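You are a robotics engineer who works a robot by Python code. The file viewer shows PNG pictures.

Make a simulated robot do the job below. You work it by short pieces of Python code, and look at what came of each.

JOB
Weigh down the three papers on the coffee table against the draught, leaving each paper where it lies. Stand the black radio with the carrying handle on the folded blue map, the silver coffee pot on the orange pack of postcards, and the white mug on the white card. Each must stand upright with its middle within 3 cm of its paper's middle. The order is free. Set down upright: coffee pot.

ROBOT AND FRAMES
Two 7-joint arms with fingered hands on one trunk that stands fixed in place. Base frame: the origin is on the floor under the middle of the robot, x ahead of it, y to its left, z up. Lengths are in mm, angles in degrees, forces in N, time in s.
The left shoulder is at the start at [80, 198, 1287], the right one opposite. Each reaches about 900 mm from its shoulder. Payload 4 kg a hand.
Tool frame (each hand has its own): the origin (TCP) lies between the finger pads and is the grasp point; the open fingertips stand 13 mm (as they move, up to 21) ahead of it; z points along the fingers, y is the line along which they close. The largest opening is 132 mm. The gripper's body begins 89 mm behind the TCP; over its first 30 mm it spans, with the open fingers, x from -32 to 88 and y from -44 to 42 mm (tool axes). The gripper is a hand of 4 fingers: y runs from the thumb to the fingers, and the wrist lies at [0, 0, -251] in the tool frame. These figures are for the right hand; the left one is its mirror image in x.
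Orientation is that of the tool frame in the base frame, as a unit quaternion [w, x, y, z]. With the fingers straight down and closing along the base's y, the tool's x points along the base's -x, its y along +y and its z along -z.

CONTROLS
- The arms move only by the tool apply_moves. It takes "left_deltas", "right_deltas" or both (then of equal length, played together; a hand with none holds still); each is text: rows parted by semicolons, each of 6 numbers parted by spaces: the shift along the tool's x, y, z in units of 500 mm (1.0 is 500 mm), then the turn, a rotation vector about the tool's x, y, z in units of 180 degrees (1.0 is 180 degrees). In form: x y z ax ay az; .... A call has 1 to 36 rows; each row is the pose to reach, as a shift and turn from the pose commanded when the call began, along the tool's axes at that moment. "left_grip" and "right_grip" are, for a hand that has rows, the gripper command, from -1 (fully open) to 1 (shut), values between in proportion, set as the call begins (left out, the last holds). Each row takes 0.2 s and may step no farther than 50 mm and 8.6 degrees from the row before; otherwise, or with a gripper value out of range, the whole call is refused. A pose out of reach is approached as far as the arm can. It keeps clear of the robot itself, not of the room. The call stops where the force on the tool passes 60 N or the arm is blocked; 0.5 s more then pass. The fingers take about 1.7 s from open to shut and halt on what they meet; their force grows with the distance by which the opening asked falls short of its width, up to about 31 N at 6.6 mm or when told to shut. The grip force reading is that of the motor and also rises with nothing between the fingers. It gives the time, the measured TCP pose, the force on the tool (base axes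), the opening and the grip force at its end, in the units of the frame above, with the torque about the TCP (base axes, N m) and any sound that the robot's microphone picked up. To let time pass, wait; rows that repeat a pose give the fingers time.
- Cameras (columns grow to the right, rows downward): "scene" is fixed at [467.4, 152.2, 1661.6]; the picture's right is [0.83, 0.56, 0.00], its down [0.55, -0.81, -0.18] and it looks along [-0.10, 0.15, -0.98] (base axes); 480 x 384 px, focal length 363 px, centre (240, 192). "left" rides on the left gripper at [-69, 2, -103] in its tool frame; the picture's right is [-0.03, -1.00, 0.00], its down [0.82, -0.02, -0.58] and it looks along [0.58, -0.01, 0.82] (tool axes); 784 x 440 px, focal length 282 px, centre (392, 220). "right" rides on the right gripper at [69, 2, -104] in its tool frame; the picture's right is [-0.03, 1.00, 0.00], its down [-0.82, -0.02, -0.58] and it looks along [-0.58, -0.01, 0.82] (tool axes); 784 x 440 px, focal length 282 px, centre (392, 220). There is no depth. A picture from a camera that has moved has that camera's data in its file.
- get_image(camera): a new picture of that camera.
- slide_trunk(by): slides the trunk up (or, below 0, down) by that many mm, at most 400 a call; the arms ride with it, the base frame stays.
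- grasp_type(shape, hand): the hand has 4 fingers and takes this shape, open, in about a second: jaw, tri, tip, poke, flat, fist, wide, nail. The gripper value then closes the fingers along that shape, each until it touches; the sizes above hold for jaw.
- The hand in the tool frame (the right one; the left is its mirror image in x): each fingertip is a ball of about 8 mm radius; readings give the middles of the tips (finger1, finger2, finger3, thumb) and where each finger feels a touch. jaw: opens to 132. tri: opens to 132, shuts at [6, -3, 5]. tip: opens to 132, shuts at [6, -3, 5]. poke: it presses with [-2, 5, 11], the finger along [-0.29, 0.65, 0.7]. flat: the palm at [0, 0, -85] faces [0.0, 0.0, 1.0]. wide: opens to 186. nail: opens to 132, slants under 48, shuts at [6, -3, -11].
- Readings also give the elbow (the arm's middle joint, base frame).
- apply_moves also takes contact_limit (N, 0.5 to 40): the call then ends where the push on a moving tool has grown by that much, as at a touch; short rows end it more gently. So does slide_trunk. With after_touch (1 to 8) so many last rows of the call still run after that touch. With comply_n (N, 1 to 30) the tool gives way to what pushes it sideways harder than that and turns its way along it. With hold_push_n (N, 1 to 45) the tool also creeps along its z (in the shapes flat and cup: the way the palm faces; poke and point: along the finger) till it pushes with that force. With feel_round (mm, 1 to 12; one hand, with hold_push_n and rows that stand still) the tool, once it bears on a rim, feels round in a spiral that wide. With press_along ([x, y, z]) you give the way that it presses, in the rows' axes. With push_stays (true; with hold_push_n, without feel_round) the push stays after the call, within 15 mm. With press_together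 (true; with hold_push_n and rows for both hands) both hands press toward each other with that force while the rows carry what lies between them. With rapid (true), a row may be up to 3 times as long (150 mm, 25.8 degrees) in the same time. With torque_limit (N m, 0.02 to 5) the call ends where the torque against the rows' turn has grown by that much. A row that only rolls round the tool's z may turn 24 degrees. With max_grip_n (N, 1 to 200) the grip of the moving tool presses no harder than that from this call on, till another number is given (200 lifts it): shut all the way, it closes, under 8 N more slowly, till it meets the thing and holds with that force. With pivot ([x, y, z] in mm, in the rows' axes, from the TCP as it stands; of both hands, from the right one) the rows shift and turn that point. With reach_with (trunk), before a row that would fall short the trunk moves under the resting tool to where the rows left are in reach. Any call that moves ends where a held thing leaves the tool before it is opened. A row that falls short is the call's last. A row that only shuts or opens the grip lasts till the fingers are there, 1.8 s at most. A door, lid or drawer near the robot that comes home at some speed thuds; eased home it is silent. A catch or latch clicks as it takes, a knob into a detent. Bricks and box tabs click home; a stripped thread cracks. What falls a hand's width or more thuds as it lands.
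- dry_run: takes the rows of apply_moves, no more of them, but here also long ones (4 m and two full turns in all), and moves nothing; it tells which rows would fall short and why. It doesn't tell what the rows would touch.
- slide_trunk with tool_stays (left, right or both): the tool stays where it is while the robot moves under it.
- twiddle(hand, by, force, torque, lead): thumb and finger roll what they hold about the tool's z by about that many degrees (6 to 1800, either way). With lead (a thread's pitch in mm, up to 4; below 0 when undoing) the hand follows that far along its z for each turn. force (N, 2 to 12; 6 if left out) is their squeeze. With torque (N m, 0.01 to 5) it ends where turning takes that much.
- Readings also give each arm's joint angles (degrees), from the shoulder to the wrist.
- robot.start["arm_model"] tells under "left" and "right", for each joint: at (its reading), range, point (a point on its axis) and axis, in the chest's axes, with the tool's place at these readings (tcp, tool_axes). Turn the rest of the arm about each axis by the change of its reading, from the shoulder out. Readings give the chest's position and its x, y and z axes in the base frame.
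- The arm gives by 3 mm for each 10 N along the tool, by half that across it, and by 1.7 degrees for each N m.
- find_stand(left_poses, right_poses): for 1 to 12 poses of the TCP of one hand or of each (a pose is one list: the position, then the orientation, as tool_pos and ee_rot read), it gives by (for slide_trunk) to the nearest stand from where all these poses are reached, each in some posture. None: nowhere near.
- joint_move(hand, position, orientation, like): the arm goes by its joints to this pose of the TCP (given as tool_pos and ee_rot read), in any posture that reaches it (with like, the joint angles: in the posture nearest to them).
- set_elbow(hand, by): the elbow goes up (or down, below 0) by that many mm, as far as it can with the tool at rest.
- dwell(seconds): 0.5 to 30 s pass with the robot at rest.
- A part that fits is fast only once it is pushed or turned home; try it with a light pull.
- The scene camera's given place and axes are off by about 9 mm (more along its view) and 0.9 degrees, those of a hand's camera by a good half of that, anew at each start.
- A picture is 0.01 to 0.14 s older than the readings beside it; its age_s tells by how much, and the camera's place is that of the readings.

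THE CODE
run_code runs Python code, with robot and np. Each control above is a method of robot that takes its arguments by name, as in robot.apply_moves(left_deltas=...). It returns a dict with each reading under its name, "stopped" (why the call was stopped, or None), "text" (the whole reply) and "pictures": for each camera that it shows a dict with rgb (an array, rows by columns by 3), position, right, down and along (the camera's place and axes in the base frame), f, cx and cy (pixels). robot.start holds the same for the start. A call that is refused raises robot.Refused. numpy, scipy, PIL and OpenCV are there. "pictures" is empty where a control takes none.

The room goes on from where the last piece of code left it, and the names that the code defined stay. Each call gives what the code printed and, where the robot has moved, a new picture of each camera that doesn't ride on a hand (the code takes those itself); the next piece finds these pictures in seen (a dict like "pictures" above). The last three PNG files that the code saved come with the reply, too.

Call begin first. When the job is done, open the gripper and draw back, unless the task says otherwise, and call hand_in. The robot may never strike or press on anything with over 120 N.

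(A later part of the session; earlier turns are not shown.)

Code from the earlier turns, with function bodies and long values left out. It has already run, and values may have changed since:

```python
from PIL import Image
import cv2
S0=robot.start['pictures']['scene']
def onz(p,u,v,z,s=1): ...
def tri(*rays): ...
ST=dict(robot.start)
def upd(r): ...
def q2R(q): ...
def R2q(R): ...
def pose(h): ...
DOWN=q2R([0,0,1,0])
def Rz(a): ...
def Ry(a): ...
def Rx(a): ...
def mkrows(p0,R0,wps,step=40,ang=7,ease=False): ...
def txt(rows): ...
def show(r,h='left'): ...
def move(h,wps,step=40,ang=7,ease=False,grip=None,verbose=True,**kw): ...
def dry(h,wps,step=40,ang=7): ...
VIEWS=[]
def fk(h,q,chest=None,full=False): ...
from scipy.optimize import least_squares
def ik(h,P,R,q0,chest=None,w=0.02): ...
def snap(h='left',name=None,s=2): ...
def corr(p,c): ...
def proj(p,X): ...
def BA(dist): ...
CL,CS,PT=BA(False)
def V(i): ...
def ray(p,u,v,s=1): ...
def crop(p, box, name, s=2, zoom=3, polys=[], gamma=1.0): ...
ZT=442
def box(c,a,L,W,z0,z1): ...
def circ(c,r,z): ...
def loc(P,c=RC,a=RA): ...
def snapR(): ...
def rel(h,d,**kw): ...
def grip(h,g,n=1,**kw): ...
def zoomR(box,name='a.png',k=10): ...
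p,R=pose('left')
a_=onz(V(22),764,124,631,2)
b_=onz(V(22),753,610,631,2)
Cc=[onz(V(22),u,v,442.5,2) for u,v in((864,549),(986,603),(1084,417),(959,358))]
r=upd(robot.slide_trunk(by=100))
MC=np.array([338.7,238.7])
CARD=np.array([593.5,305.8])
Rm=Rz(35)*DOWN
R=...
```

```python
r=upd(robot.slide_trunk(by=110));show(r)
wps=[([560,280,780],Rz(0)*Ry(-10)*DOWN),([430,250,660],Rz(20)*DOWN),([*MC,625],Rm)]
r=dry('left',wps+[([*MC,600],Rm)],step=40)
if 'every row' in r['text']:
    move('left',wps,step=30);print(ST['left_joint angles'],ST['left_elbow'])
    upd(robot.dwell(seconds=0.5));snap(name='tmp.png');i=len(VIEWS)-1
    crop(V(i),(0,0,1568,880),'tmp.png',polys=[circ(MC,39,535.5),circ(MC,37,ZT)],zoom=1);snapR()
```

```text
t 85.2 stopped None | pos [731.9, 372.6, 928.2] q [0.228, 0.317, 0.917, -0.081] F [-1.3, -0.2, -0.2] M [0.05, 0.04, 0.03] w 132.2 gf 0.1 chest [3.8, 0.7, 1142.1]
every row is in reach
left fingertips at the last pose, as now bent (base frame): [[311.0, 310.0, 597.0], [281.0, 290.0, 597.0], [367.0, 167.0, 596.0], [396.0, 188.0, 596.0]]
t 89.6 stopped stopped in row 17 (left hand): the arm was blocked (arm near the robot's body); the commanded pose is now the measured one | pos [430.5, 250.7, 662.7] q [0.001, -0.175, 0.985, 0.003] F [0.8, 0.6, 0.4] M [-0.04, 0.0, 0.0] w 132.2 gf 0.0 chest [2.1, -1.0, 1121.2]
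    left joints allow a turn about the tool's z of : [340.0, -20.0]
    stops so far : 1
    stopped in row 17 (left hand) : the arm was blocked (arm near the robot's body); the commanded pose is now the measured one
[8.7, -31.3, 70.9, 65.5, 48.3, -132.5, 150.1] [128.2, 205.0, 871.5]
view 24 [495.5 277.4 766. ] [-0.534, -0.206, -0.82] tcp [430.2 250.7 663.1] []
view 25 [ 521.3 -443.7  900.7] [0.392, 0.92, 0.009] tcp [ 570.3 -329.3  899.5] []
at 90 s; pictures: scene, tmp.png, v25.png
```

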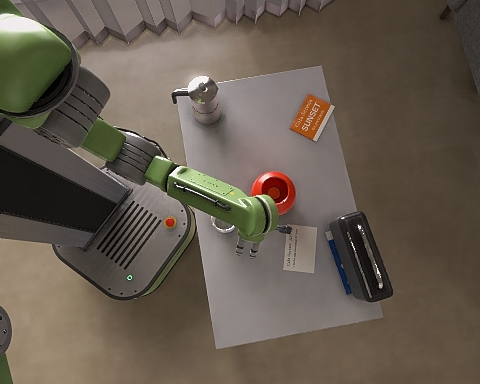

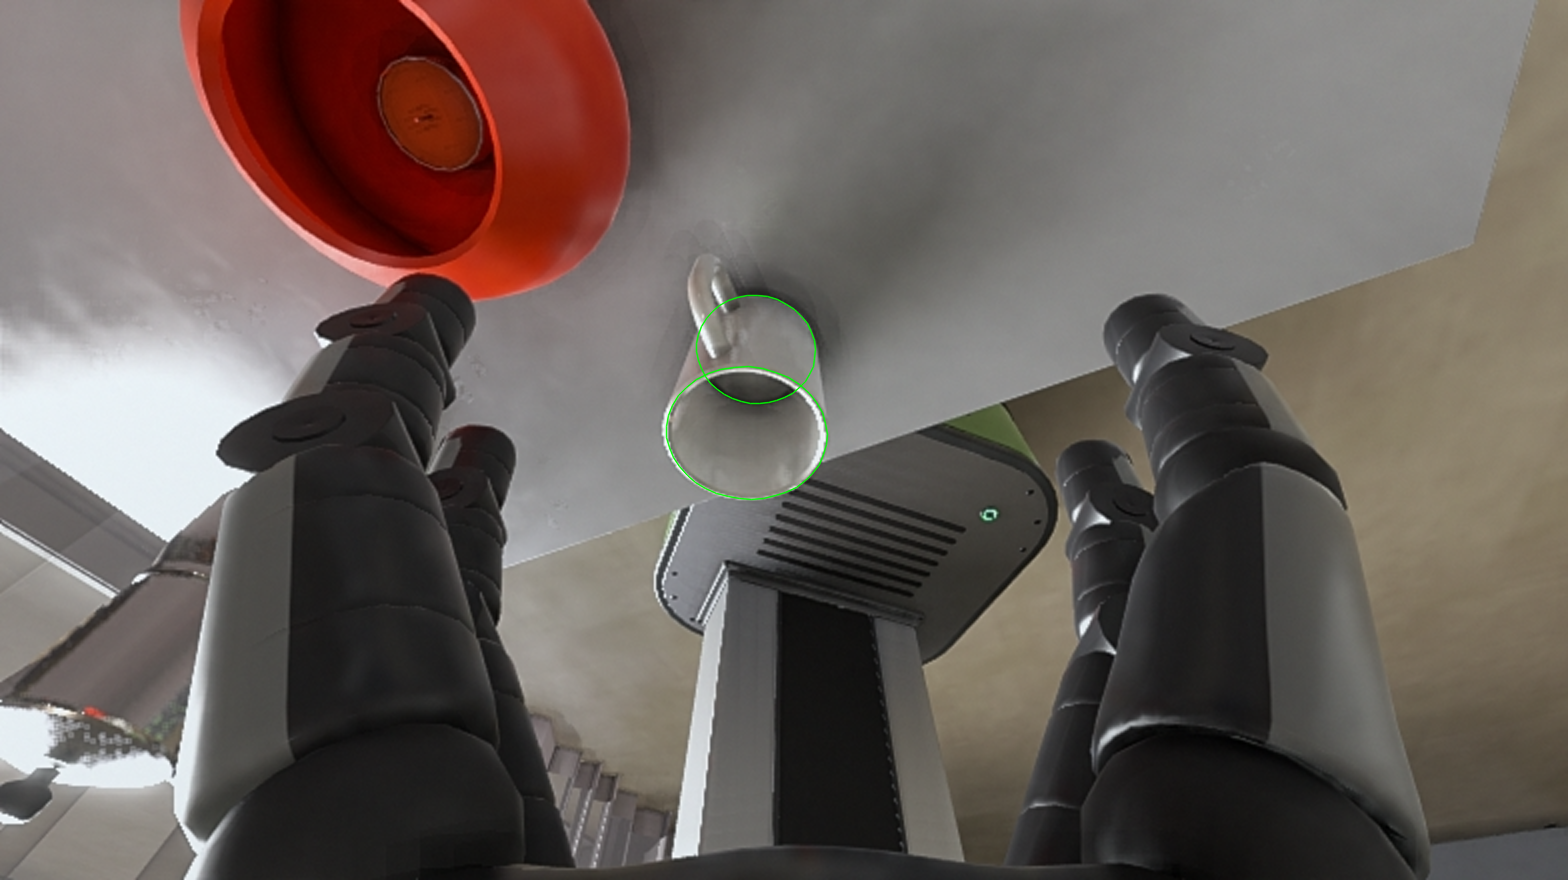

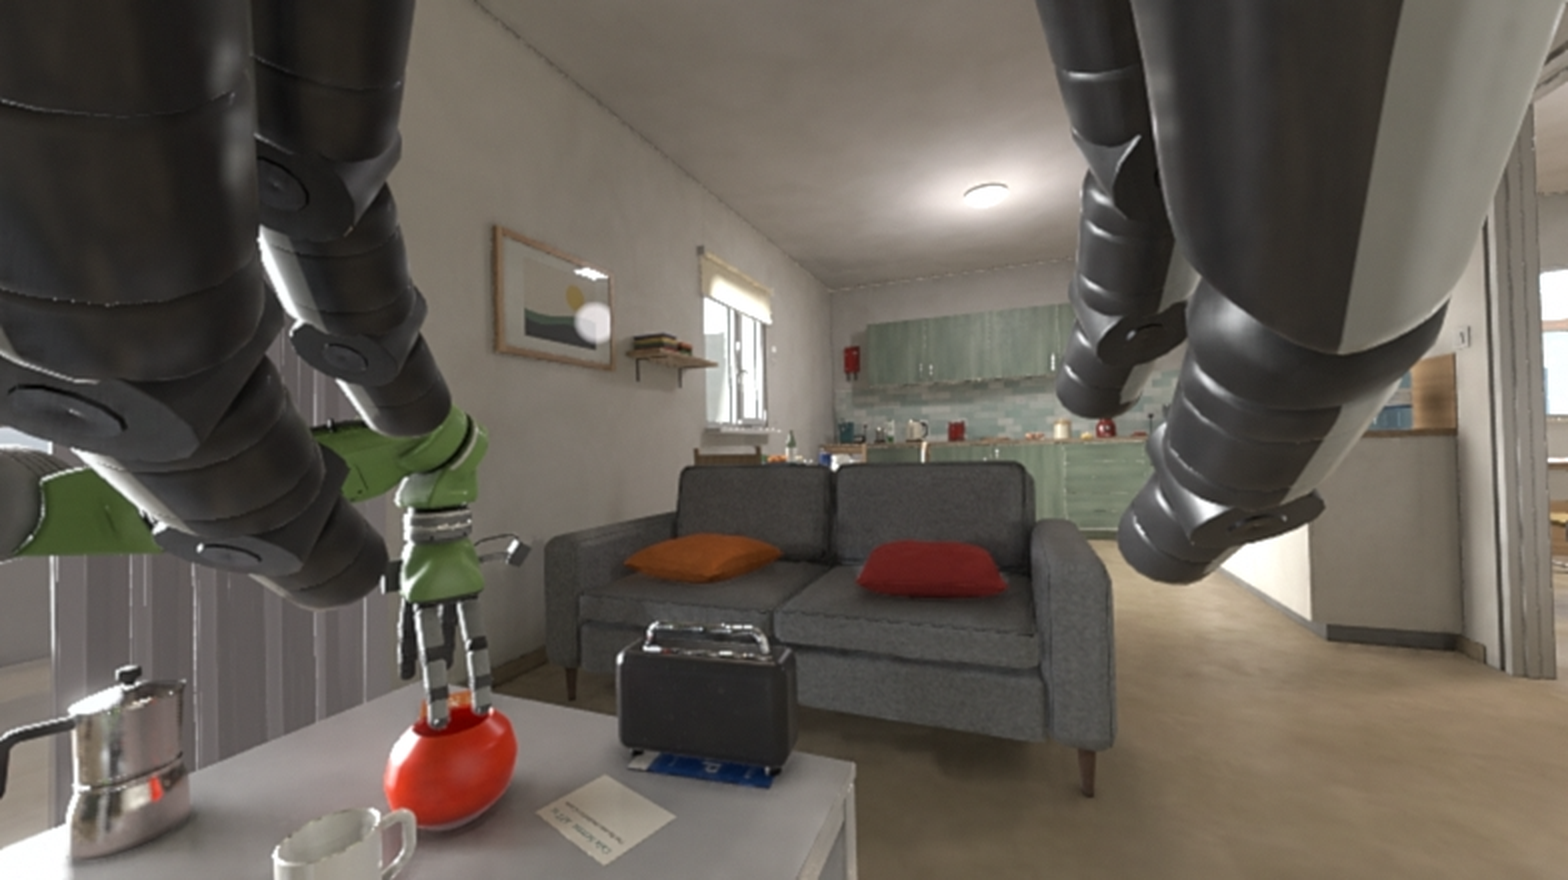

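```python
for cz in (1180,1230,1280,1330):
  for z in (600,500):
    q,ep,er=ik('left',np.array([*MC,z]),Rz(35)*DOWN,[9,0,20,80,30,-100,140],[3,0,cz]);print(cz,z,q,round(ep,1),round(er,1),fk('left',q,[3,0,cz],True)[2][2:5].round().tolist())
print(robot.find_stand(left_poses=[[*MC,500]+R2q(Rm),[*MC,600]+R2q(Rm)])['text'])
```

```text
1180 600 [   9.1  -26.9   24.7   97.1   39.  -116.6  154.9] 0.0 0.0 [[6.0, 186.0, 1030.0], [36.0, 190.0, 861.0], [135.0, 206.0, 834.0]]
1180 500 [  9.1 -17.8  12.6  83.2  27.9 -93.3 143.8] 0.0 0.0 [[31.0, 190.0, 1020.0], [51.0, 193.0, 850.0], [138.0, 207.0, 794.0]]
1230 600 [   9.1  -22.6   18.    91.2   33.  -104.9  149. ] 0.0 0.0 [[18.0, 187.0, 1075.0], [40.0, 191.0, 905.0], [134.0, 206.0, 863.0]]
1230 500 [  9.1 -11.7   7.3  73.   23.2 -81.4 139.2] 0.0 0.0 [[48.0, 192.0, 1066.0], [71.0, 196.0, 896.0], [148.0, 208.0, 827.0]]
1280 600 [  9.1 -17.8  12.6  83.2  27.9 -93.3 143.8] 0.0 0.0 [[31.0, 190.0, 1120.0], [51.0, 193.0, 950.0], [138.0, 207.0, 894.0]]
1280 500 [  9.1  -3.4   1.5  59.8  18.6 -68.1 134.6] 0.0 0.0 [[72.0, 196.0, 1113.0], [102.0, 201.0, 944.0], [165.0, 211.0, 861.0]]
1330 600 [  9.1 -11.7   7.3  73.   23.2 -81.4 139.2] 0.0 0.0 [[48.0, 192.0, 1166.0], [71.0, 196.0, 996.0], [148.0, 208.0, 927.0]]
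1330 500 [  9.1  11.   -6.5  37.9  12.9 -49.4 128.9] 0.0 0.0 [[113.0, 203.0, 1165.0], [162.0, 210.0, 1001.0], [200.0, 217.0, 904.0]]
by: 0.0
at 90 s; pictures: scene
```

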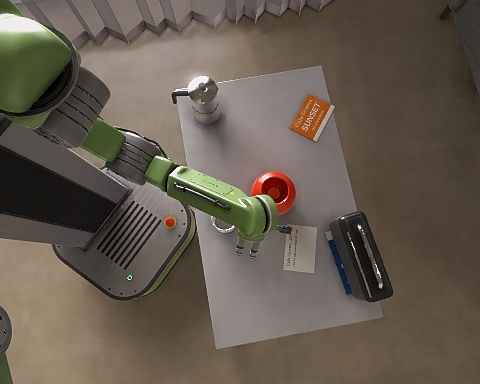

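```python
r=upd(robot.slide_trunk(by=140));show(r)
Rm=Rz(37)*DOWN
wps=[([430,240,630],Rz(25)*DOWN),([*MC,595],Rm)]
r=dry('left',wps+[([*MC,500],Rm)],step=30)
if 'every row' in r['text']:
    move('left',wps[:1],step=25);print(ST['left_joint angles'],ST['left_elbow'])
    move('left',wps[1:],step=15);print(ST['left_joint angles'],ST['left_elbow'])
    upd(robot.dwell(seconds=0.5));snap(name='tmp.png');i=len(VIEWS)-1
    crop(V(i),(0,0,1568,880),'tmp.png',polys=[circ(MC,39,535.5),circ(MC,37,ZT)],zoom=1)
```

```text
t 92.3 stopped None | pos [431.3, 252.5, 801.5] q [0.002, -0.174, 0.985, 0.003] F [1.1, -0.2, 0.2] M [0.02, -0.02, -0.02] w 132.2 gf 0.0 chest [3.7, -0.3, 1258.8]
    stops so far : 1
every row is in reach
left fingertips at the last pose, as now bent (base frame): [[309.0, 308.0, 496.0], [279.0, 287.0, 496.0], [369.0, 168.0, 496.0], [398.0, 190.0, 496.0]]
t 94.9 stopped None | pos [429.9, 239.4, 629.8] q [0.001, -0.218, 0.976, 0.002] F [-0.6, -1.3, -0.4] M [-0.04, 0.01, 0.02] w 132.2 gf 0.1 chest [3.7, -0.3, 1258.8]
    left joints allow a turn about the tool's z of : [310.0, -30.0]
    stops so far : 1
[6.6, -18.5, 45.1, 54.5, 29.3, -97.0, 138.0] [134.0, 202.3, 964.1]
t 96.7 stopped None | pos [340.0, 238.7, 597.3] q [-0.002, -0.317, 0.948, -0.002] F [0.1, 0.9, -0.4] M [-0.01, 0.01, -0.01] w 132.2 gf 0.0 chest [0.7, -1.6, 1258.1]
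    left joints allow a turn about the tool's z of : [320.0, -30.0]
    stops so far : 1
[9.5, -33.8, 45.7, 63.1, 26.6, -89.3, 143.7] [55.3, 193.0, 961.1]
view 26 [394.4 282.4 700.1] [-0.454, -0.361, -0.814] tcp [340.2 238.7 597.4] []
at 97 s; pictures: scene, tmp.png
```

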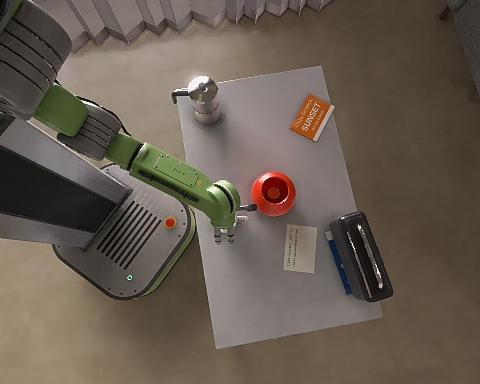

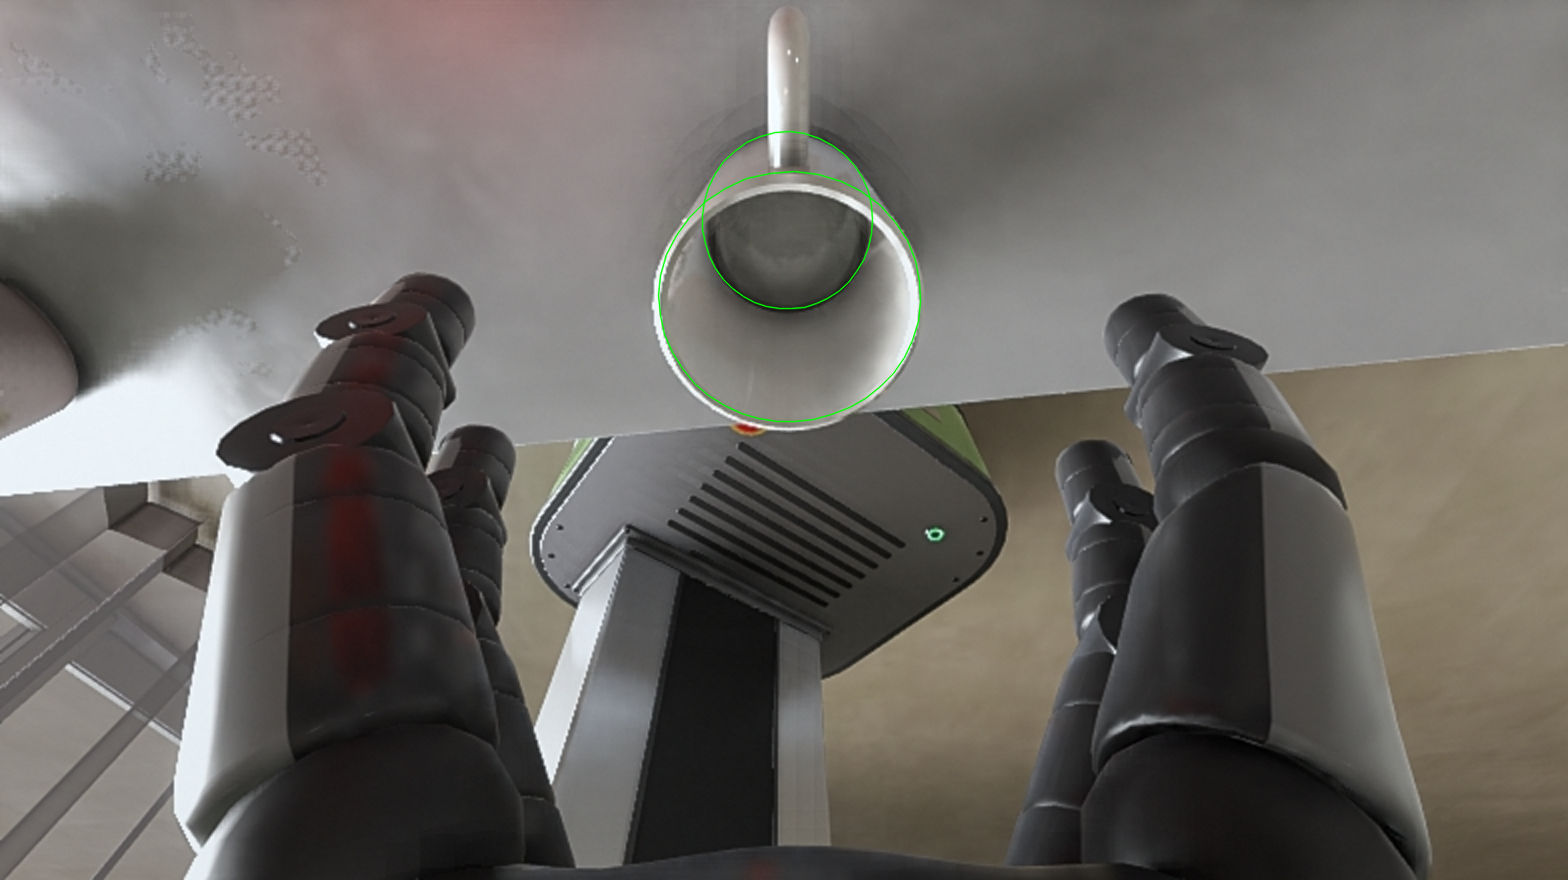

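```python
def fitcirc(obs,x0):
    def f(x):
        res=[]
        for p,pts in obs:
            for u,v in pts:
                P=onz(p,u,v,x[2],2);res.append(np.linalg.norm(P[:2]-x[:2])-x[3])
        return res
    s=least_squares(f,x0);print(s.x,np.round(s.fun,1));return s.x
x=fitcirc([(V(26),[(787,182),(787,430),(653,303),(921,303)]),(V(24),[(745,367),(748,499),(663,430),(828,436)]),(V(0),[(960,60),(950,228),(888,160),(1038,125)])],[339,238,535,39])
MC=x[:2]
move('left',[([*MC,555],Rm)],step=12)
move('left',[([*MC,503],Rm)],step=5,contact_limit=3)
upd(robot.dwell(seconds=0.5));snap(name='tmp.png');i=len(VIEWS)-1
crop(V(i),(0,0,1568,880),'tmp.png',polys=[circ(MC,x[3],x[2])],zoom=1)
```

```text
[336.4 237.7 533.6  40.2] [-1.7  1.2  0.4  0.3 -0.1 -1.8  1.  -0.5  1.4  0.4 -0.6  0. ]
t 98.5 stopped None | pos [335.5, 239.0, 554.4] q [-0.002, -0.316, 0.949, -0.002] F [-0.4, 0.6, 0.5] M [-0.01, 0.0, 0.02] w 132.2 gf 0.0 chest [1.1, -1.6, 1258.1]
    left joints allow a turn about the tool's z of : [310.0, -30.0]
    stops so far : 1
t 101.2 stopped None | pos [336.2, 235.8, 503.0] q [0.001, -0.316, 0.949, 0.001] F [-0.3, 0.6, -0.5] M [0.03, -0.01, -0.01] w 132.2 gf 0.1 chest [1.2, -1.6, 1258.1]
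    left joints allow a turn about the tool's z of : [310.0, -30.0]
    stops so far : 1
view 27 [390.7 278.8 607. ] [-0.448, -0.359, -0.819] tcp [336.5 235.3 502. ] []
at 102 s; pictures: scene, tmp.png
```

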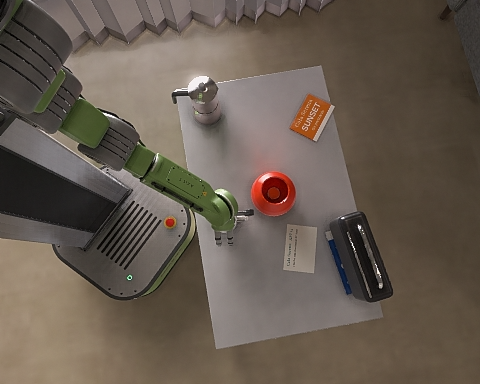

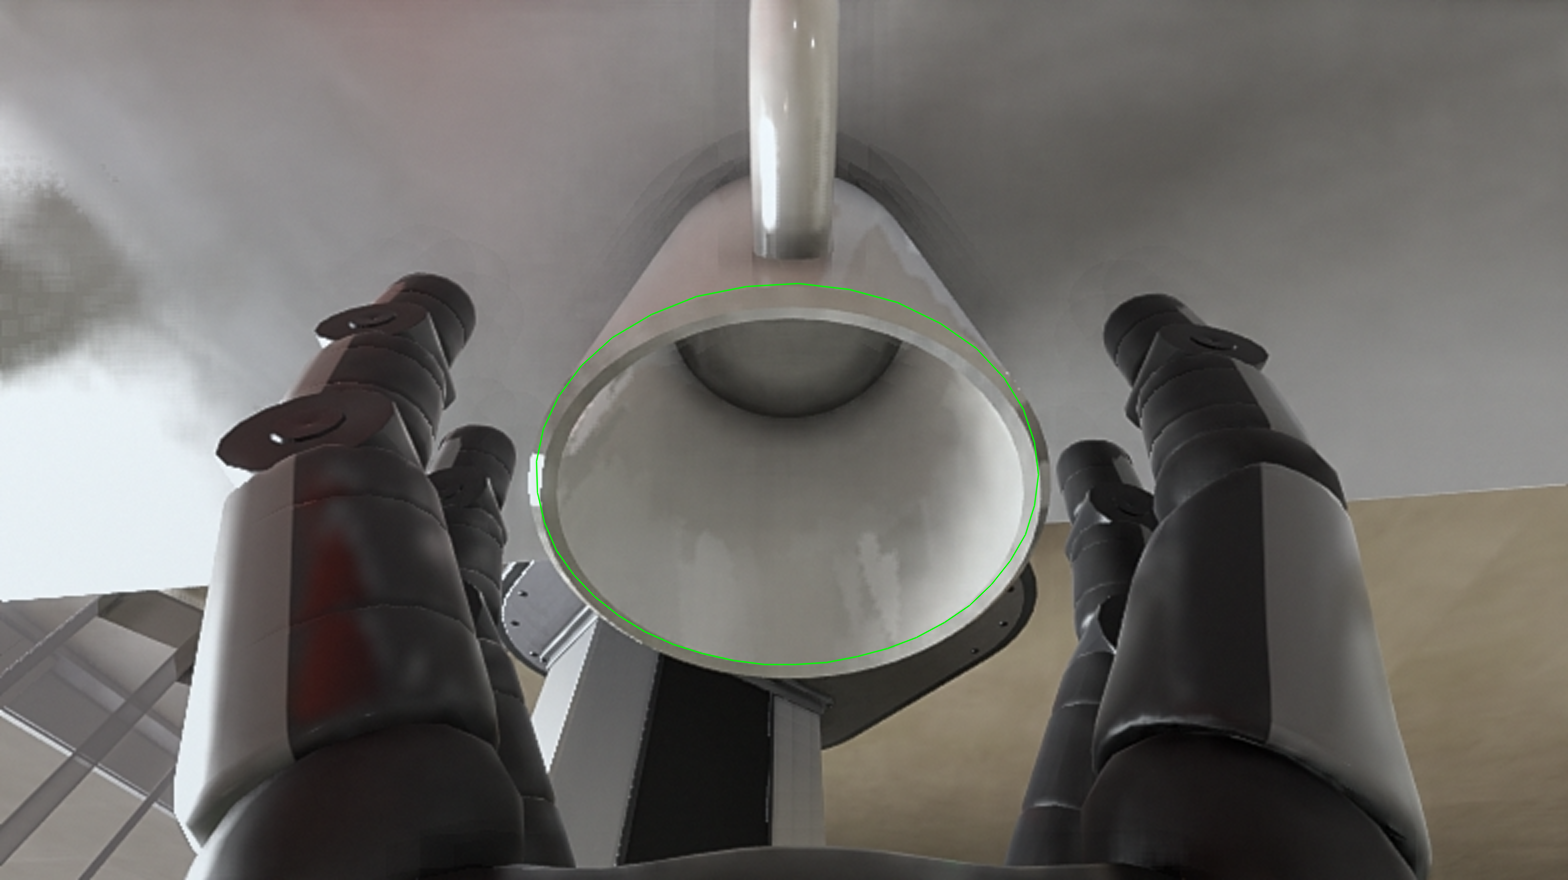

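```python
x=fitcirc([(V(26),[(787,182),(787,430),(653,303),(921,303)]),(V(27),[(790,307),(790,678),(529,490),(1049,490)])],[339,238,535,39])
p,R=pose('left');print(R.inv().apply(np.r_[x[:2],p[2]]-p))
MC=x[:2]
move('left',[([*MC,501],Rm)],step=3)
grip('left',-0.45)
r=grip('left',1,n=8,max_grip_n=15)
snap()
```

```text
[336.9 237.9 537.9  39.2] [-0.4 -0.3  0.6  0.2 -0.9 -0.5  0.4  0.9]
[-1.8  1.8  0. ]
t 102.3 stopped None | pos [336.9, 239.4, 502.1] q [0.002, -0.317, 0.948, -0.004] F [-1.0, 0.1, 0.9] M [0.02, 0.02, -0.03] w 132.2 gf 0.1 chest [1.1, -1.5, 1258.1]
    left joints allow a turn about the tool's z of : [310.0, -30.0]
    stops so far : 1
t 103.8 stopped None | pos [337.1, 239.2, 502.1] q [0.002, -0.317, 0.948, -0.004] F [-0.4, 0.6, 0.1] M [0.01, -0.03, -0.03] w 90.7 gf 0.1 chest [1.1, -1.6, 1258.1]
    left_mean force : [-0.19, 0.03, -0.14]
    right_mean force : [-0.31, 0.16, -0.11]
    left joints allow a turn about the tool's z of : [310.0, -30.0]
    stops so far : 1
[[-17.7, 54.7, 5.7], [18.4, 55.6, 5.4], [18.1, -54.5, 5.7], [-18.5, -56.4, 4.3]]
t 106.8 stopped None | pos [336.9, 239.2, 501.7] q [0.002, -0.317, 0.948, -0.004] F [-1.7, 0.4, 0.3] M [-0.04, 0.01, 0.0] w 62.9 gf 14.8 chest [1.2, -1.5, 1258.1]
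    left_mean force : [-0.1, 0.12, 0.19]
    left_touch : [[-16.1, 33.4, 4.9], [16.7, 33.2, 4.8], [15.8, -35.7, 5.0], [-16.2, -35.5, 4.9]]
    right_mean force : [0.11, 0.0, 0.01]
    left joints allow a turn about the tool's z of : [310.0, -30.0]
    stops so far : 1
[[-17.2, 37.7, 4.6], [18.3, 36.9, 4.6], [18.2, -40.0, 4.4], [-18.5, -40.8, 5.6]]
view 28 [389.7 283.4 604.8] [-0.448, -0.362, -0.818] tcp [336.9 239.2 501.7] []
at 107 s; pictures: scene, v28.png
```

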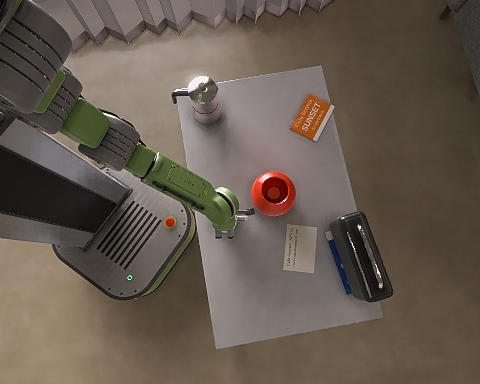

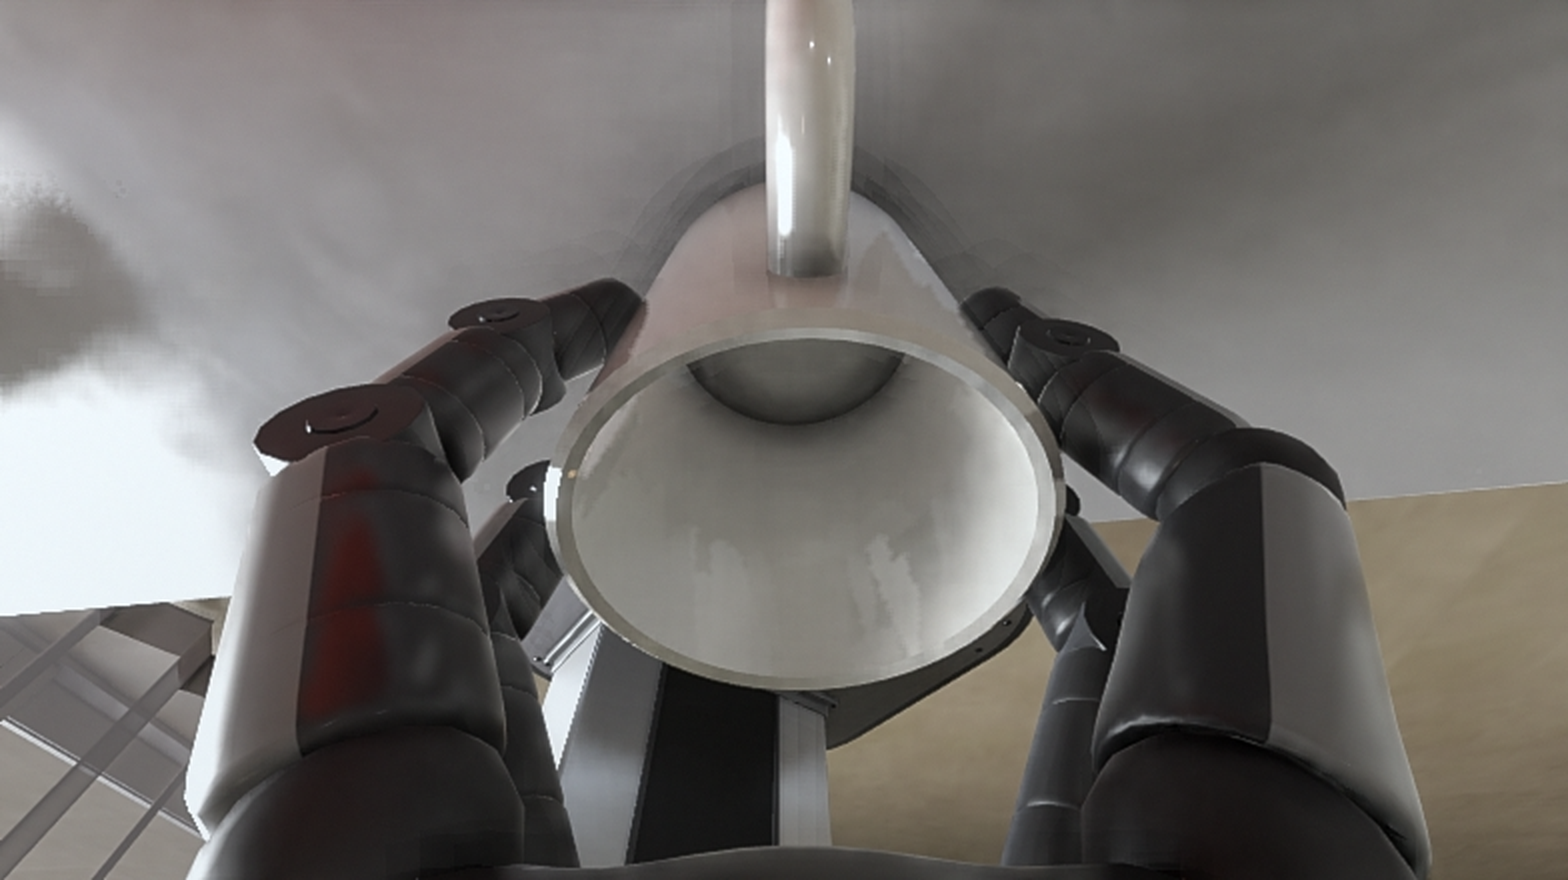

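```python
GP,GR=pose('left')
rel('left',[0,0,20],step=4)
r=upd(robot.dwell(seconds=0.8));show(r)
w=-r['left_mean force'][2];print('weight',w)
if w>1:
    wps=[([345,235,560],GR),([470,200,690],Rz(-30)*GR)]
    r=dry('left',wps,step=20)
    if 'every row' in r['text']:
        move('left',wps[:1],step=12)
        move('left',wps[1:],step=20,ease=True);print(ST['left_joint angles'])
snap()
```

```text
t 108.5 stopped None | pos [338.3, 238.8, 520.2] q [0.002, -0.317, 0.948, -0.004] F [-0.2, 0.4, -2.7] M [-0.02, 0.04, 0.0] w 62.7 gf 14.7 chest [1.2, -1.4, 1258.1]
    left_touch : [[-16.0, 32.8, 4.9], [16.1, 33.1, 5.4], [15.9, -36.6, 5.0], [-17.0, -36.5, 4.8]]
    left joints allow a turn about the tool's z of : [310.0, -30.0]
    stops so far : 1
t 109.3 stopped None | pos [338.3, 238.8, 520.0] q [0.001, -0.317, 0.948, -0.004] F [-0.2, 0.1, -3.4] M [-0.04, 0.02, -0.02] w 62.7 gf 15.0 chest [3.4, -0.5, 1257.5]
    left_mean force : [0.2, -0.01, -3.07]
    left_touch : [[-16.4, 33.4, 5.8], [16.0, 33.1, 5.6], [16.8, -35.8, 4.2], [-16.6, -35.4, 4.0]]
    right_mean force : [0.33, 0.05, -0.06]
    stops so far : 1
weight 3.07
every row is in reach
left fingertips at the last pose, as now bent (base frame): [[482.0, 239.0, 686.0], [446.0, 234.0, 686.0], [455.0, 156.0, 686.0], [492.0, 162.0, 686.0]]
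t 110.6 stopped None | pos [342.1, 233.8, 560.3] q [0.002, -0.317, 0.948, -0.004] F [-0.3, 0.0, -3.5] M [-0.02, 0.03, 0.01] w 62.7 gf 15.1 chest [3.4, -0.5, 1257.5]
    left_touch : [[-15.7, 33.0, 4.6], [16.2, 32.5, 5.6], [16.5, -35.5, 4.3], [-17.2, -35.7, 4.8]]
    left joints allow a turn about the tool's z of : [310.0, -30.0]
    stops so far : 1
t 114.3 stopped None | pos [470.9, 199.5, 689.1] q [0.0, -0.06, 0.998, -0.003] F [0.8, 0.0, -3.5] M [0.0, 0.02, 0.02] w 62.6 gf 15.4 chest [2.3, -1.8, 1253.8]
    left_touch : [[-16.3, 33.0, 4.3], [15.1, 32.7, 4.5], [15.6, -36.6, 5.3], [-15.5, -35.8, 4.6]]
    left joints allow a turn about the tool's z of : [310.0, -40.0]
    stops so far : 1
[0.7, -15.9, 52.8, 52.6, 35.3, -108.7, 131.0]
view 29 [540.2 210.6 793.1] [-0.571, -0.09, -0.816] tcp [470.9 199.5 689.1] []
at 114 s; pictures: scene, v29.png
```

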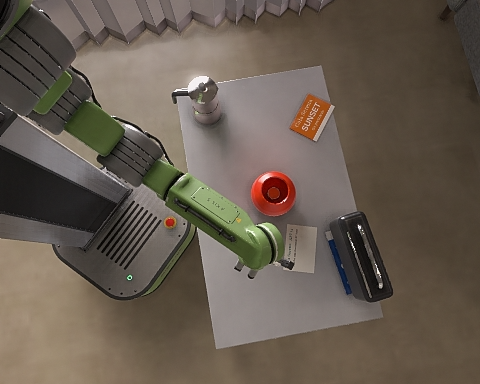

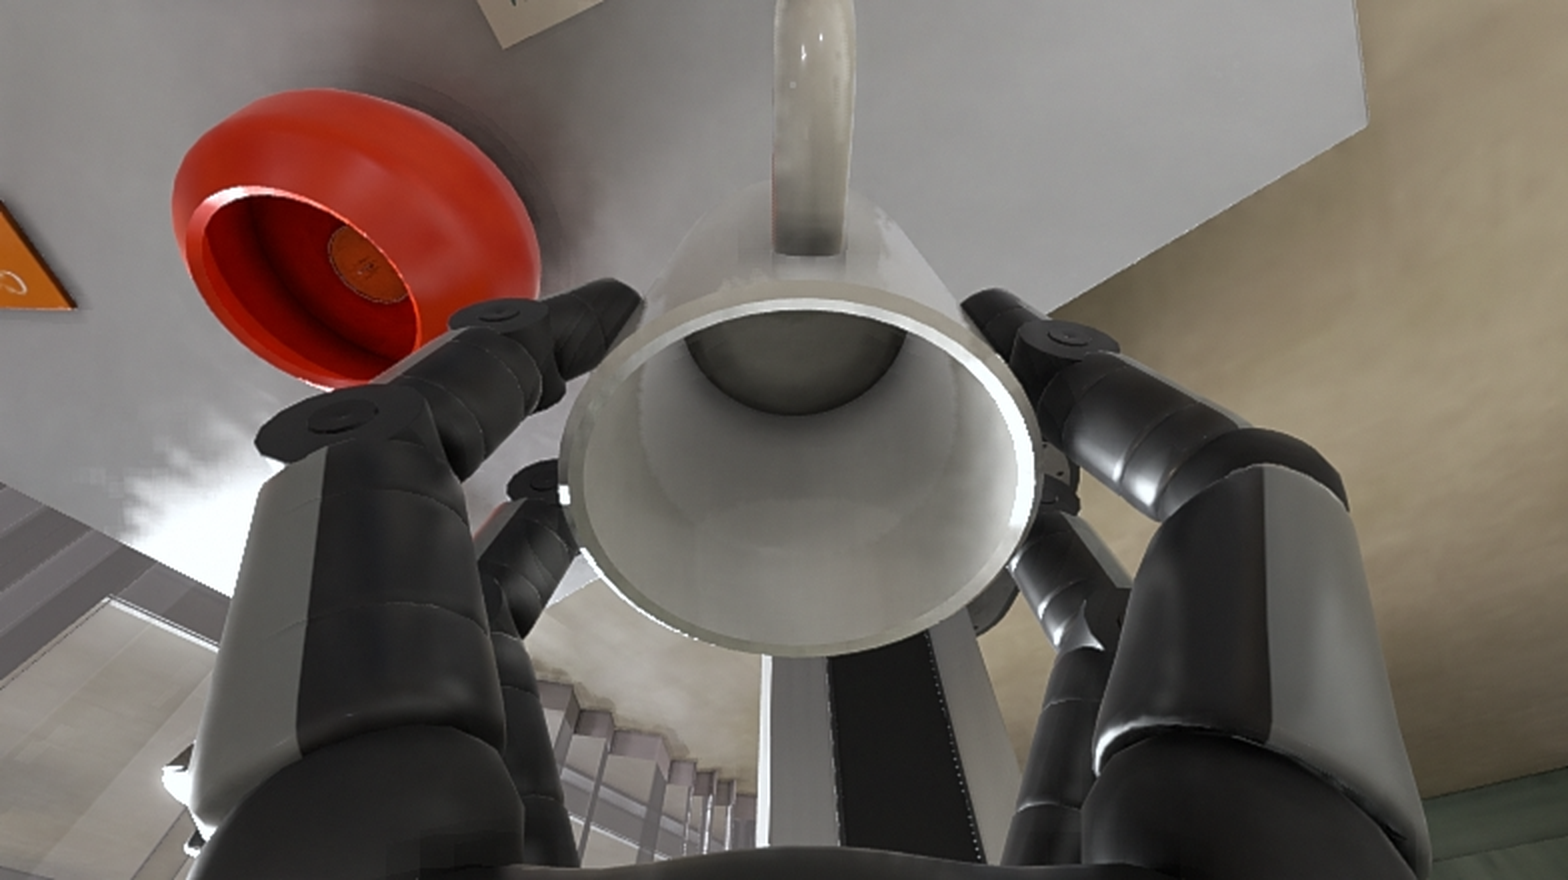

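```python
def rimw(q):
    return cv2.resize(q['rgb'][110:350,250:550],None,fx=2,fy=2,interpolation=cv2.INTER_CUBIC)
a=VIEWS[-1]
upd(robot.dwell(seconds=1));b=snap(name='tmp.png')
grip('left',1,n=3,max_grip_n=26);c=snap(name='tmp.png')
upd(robot.dwell(seconds=1));d=snap(name='tmp.png')
import os;os.remove('tmp.png')
Image.fromarray(np.vstack([np.hstack([rimw(a),rimw(b)]),np.hstack([rimw(c),rimw(d)])])).save('a.png')
```

```text
view 30 [540.1 210.7 793. ] [-0.571, -0.09, -0.816] tcp [470.8 199.6 689. ] []
t 116.4 stopped None | pos [470.8, 199.6, 689.0] q [0.0, -0.06, 0.998, -0.003] F [-0.3, 0.7, -3.1] M [-0.01, 0.05, -0.01] w 61.8 gf 25.6 chest [2.3, -1.8, 1253.8]
    left_mean force : [0.1, 0.01, -3.04]
    left_touch : [[-16.0, 32.4, 5.6], [16.1, 33.2, 4.8], [15.9, -35.9, 4.9], [-17.0, -36.2, 4.4]]
    right_mean force : [0.05, -0.06, 0.06]
    left joints allow a turn about the tool's z of : [310.0, -40.0]
    stops so far : 1
[[-17.4, 36.5, 5.2], [18.3, 36.9, 4.6], [19.6, -39.8, 4.1], [-19.0, -40.5, 4.8]]
view 31 [540.1 210.7 793. ] [-0.571, -0.09, -0.816] tcp [470.8 199.6 689. ] []
view 32 [540.1 210.7 793. ] [-0.571, -0.09, -0.816] tcp [470.8 199.6 689. ] []
at 117 s; pictures: scene, a.png
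```

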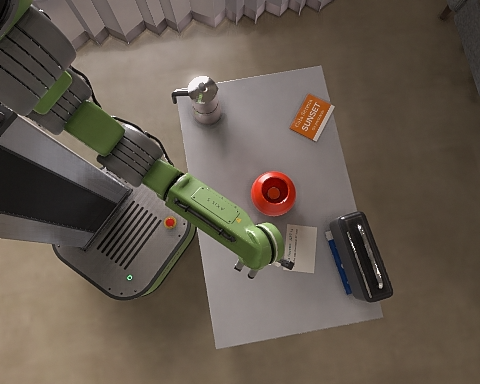

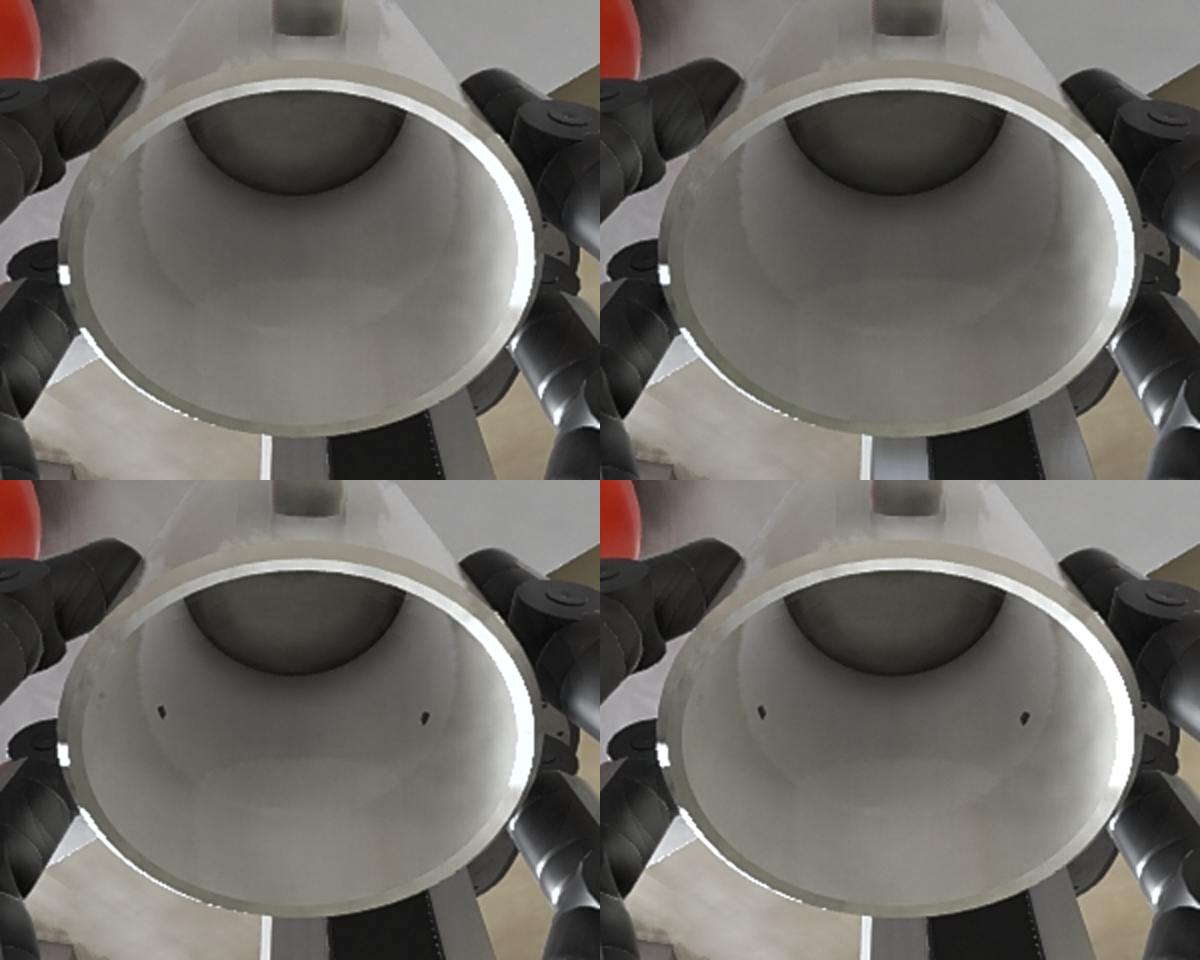

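```python
r=upd(robot.slide_trunk(by=-100));show(r)
Rc=Rz(-52)*GR   # tool heading -15
move('left',[([525,215,670],Rc)],step=15,ease=True);print(ST['left_joint angles'])
r=upd(robot.slide_trunk(by=-110));show(r)
b=snap(name='a.png')
CARD=np.array([593.2,305.3])
hd=np.array([np.cos(np.radians(-15)),np.sin(np.radians(-15))])
TC=CARD-4*hd
dry('left',[([*TC,550],Rc),([*TC,495],Rc)],step=10)
```

```text
t 119.2 stopped None | pos [471.2, 200.2, 591.1] q [0.0, -0.06, 0.998, -0.003] F [0.3, -0.4, -3.3] M [0.0, 0.01, -0.01] w 61.8 gf 26.4 chest [1.3, -0.4, 1154.8]
    left_touch : [[-16.1, 33.2, 4.6], [16.4, 32.8, 4.7], [15.6, -35.6, 5.1], [-16.7, -36.2, 5.6]]
    stops so far : 1
t 122.0 stopped None | pos [526.2, 214.0, 668.2] q [-0.002, 0.13, 0.992, -0.003] F [0.0, 0.8, -3.8] M [-0.01, 0.02, 0.01] w 61.8 gf 26.3 chest [3.9, 0.0, 1155.5]
    left_touch : [[-16.0, 33.2, 5.2], [15.8, 33.3, 4.6], [16.0, -35.8, 4.9], [-17.0, -36.2, 4.6]]
    left joints allow a turn about the tool's z of : [300.0, -60.0]
    stops so far : 1
[2.4, -5.5, 56.7, 47.4, 42.6, -122.3, 115.0]
t 123.9 stopped None | pos [524.4, 215.6, 558.1] q [-0.002, 0.129, 0.992, -0.003] F [-0.4, -0.9, -2.9] M [0.02, 0.05, 0.0] w 61.8 gf 25.7 chest [2.8, -0.4, 1046.2]
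    left_touch : [[-15.2, 33.2, 4.7], [16.1, 33.1, 5.2], [15.3, -36.0, 5.3], [-16.6, -36.3, 5.1]]
    stops so far : 1
view 33 [593.3 200.3 663.3] [-0.564, 0.128, -0.816] tcp [524.4 215.6 558.1] []
every row is in reach
left fingertips at the last pose, as now bent (base frame): [[618.0, 335.0, 490.0], [583.0, 345.0, 490.0], [563.0, 271.0, 491.0], [598.0, 261.0, 491.0]]
at 124 s; pictures: scene, a.png
```

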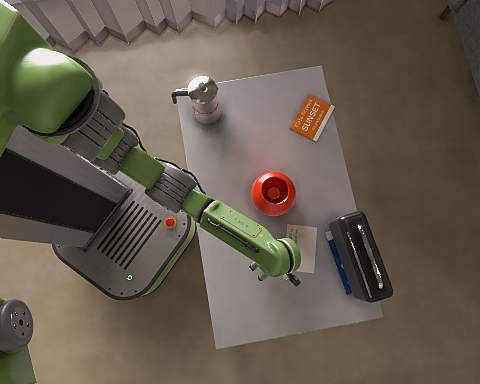

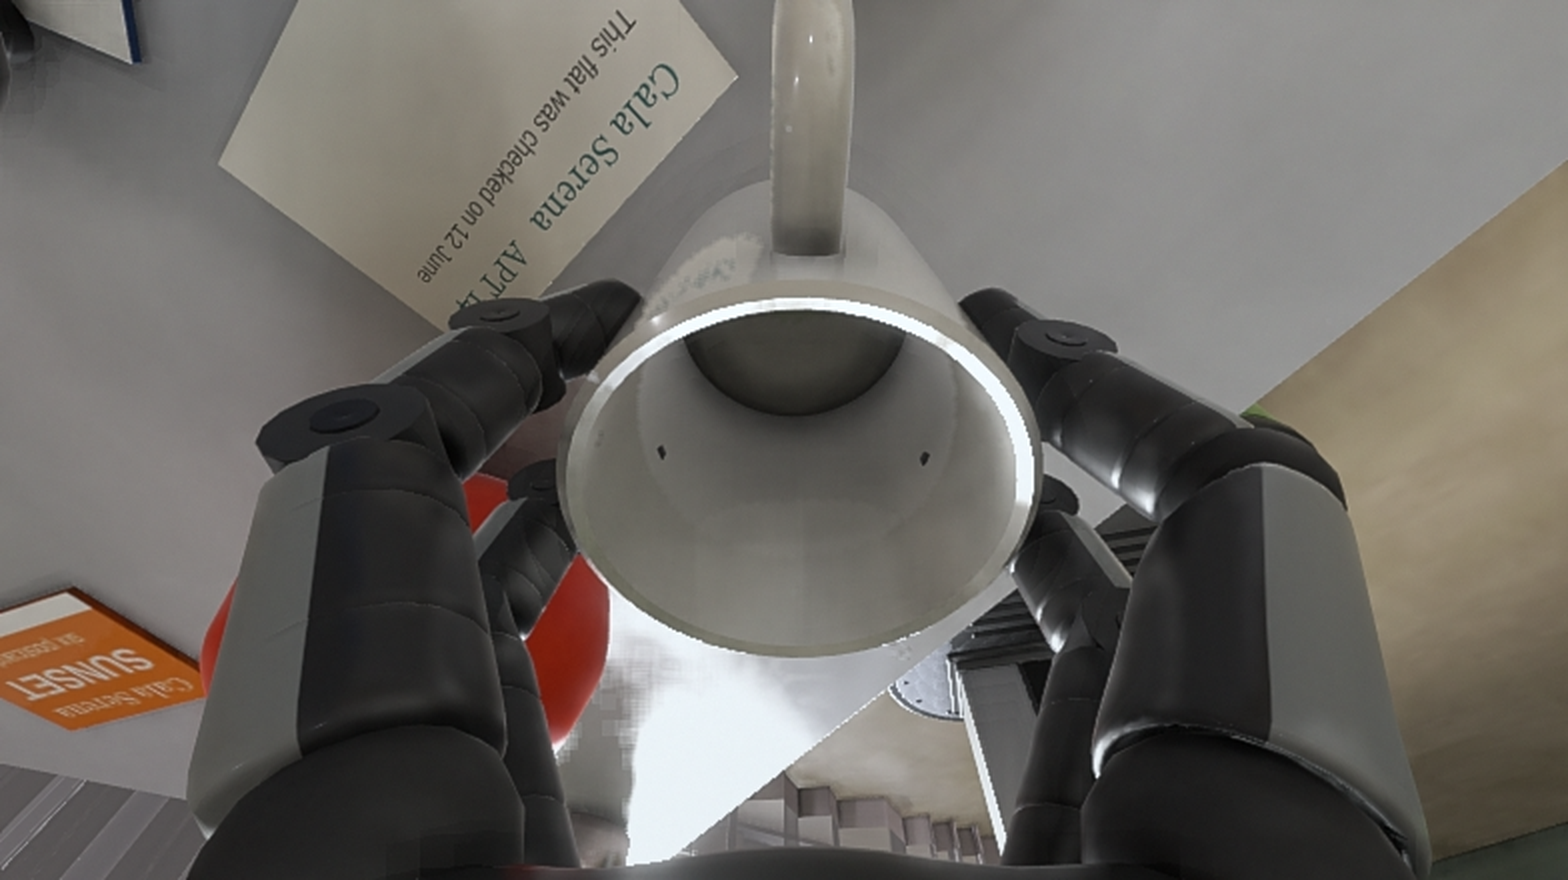

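```python
p,R=pose('left')
def f(x):
    return [np.linalg.norm(onz(V(33),u,v,x[2],2)[:2]-x[:2])-39.2 for u,v in [(800,297),(797,657),(558,470),(1044,470)]]
s=least_squares(f,[p[0],p[1],p[2]+30]);print('rim in tool',R.inv().apply(s.x-p),s.fun)
print(onz(V(33),218,163,442.5,2),onz(V(33),739,76,442.5,2))
move('left',[([*TC,545],Rc)],step=12,ease=True)
move('left',[([*TC,522],Rc)],step=6)
upd(robot.dwell(seconds=0.5));snap(name='a.png');snapR()
```

```text
rim in tool [ -1.4  -0.2 -31.1] [-0.5 -0.3  0.4  0.3]
[601.4 400.2 442.5] [584.1 217.9 442.5]
t 127.6 stopped None | pos [591.4, 304.6, 545.0] q [0.002, 0.133, 0.991, -0.004] F [0.8, 0.2, -3.3] M [0.0, 0.03, -0.01] w 61.7 gf 25.7 chest [3.2, -0.8, 1045.9]
    left_touch : [[-15.6, 33.4, 5.2], [16.0, 33.3, 5.2], [16.0, -36.4, 5.3], [-17.5, -36.5, 4.8]]
    left joints allow a turn about the tool's z of : [270.0, -80.0]
    stops so far : 1
t 128.9 stopped None | pos [587.2, 305.7, 521.6] q [0.002, 0.133, 0.991, -0.004] F [-0.2, 0.5, -3.4] M [0.02, 0.07, 0.02] w 61.7 gf 25.9 chest [3.1, -0.8, 1045.9]
    left_touch : [[-16.1, 32.6, 4.8], [15.2, 33.1, 4.7], [16.3, -35.8, 5.2], [-16.7, -35.9, 4.6]]
    left joints allow a turn about the tool's z of : [270.0, -80.0]
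    stops so far : 1
view 34 [653.7 291.5 625.4] [-0.558, 0.131, -0.82] tcp [587.2 305.6 521.7] []
view 35 [ 521.9 -443.   830.1] [0.391, 0.92, 0.009] tcp [ 570.  -329.8  829.4] []
at 129 s; pictures: scene, a.png, v35.png
```

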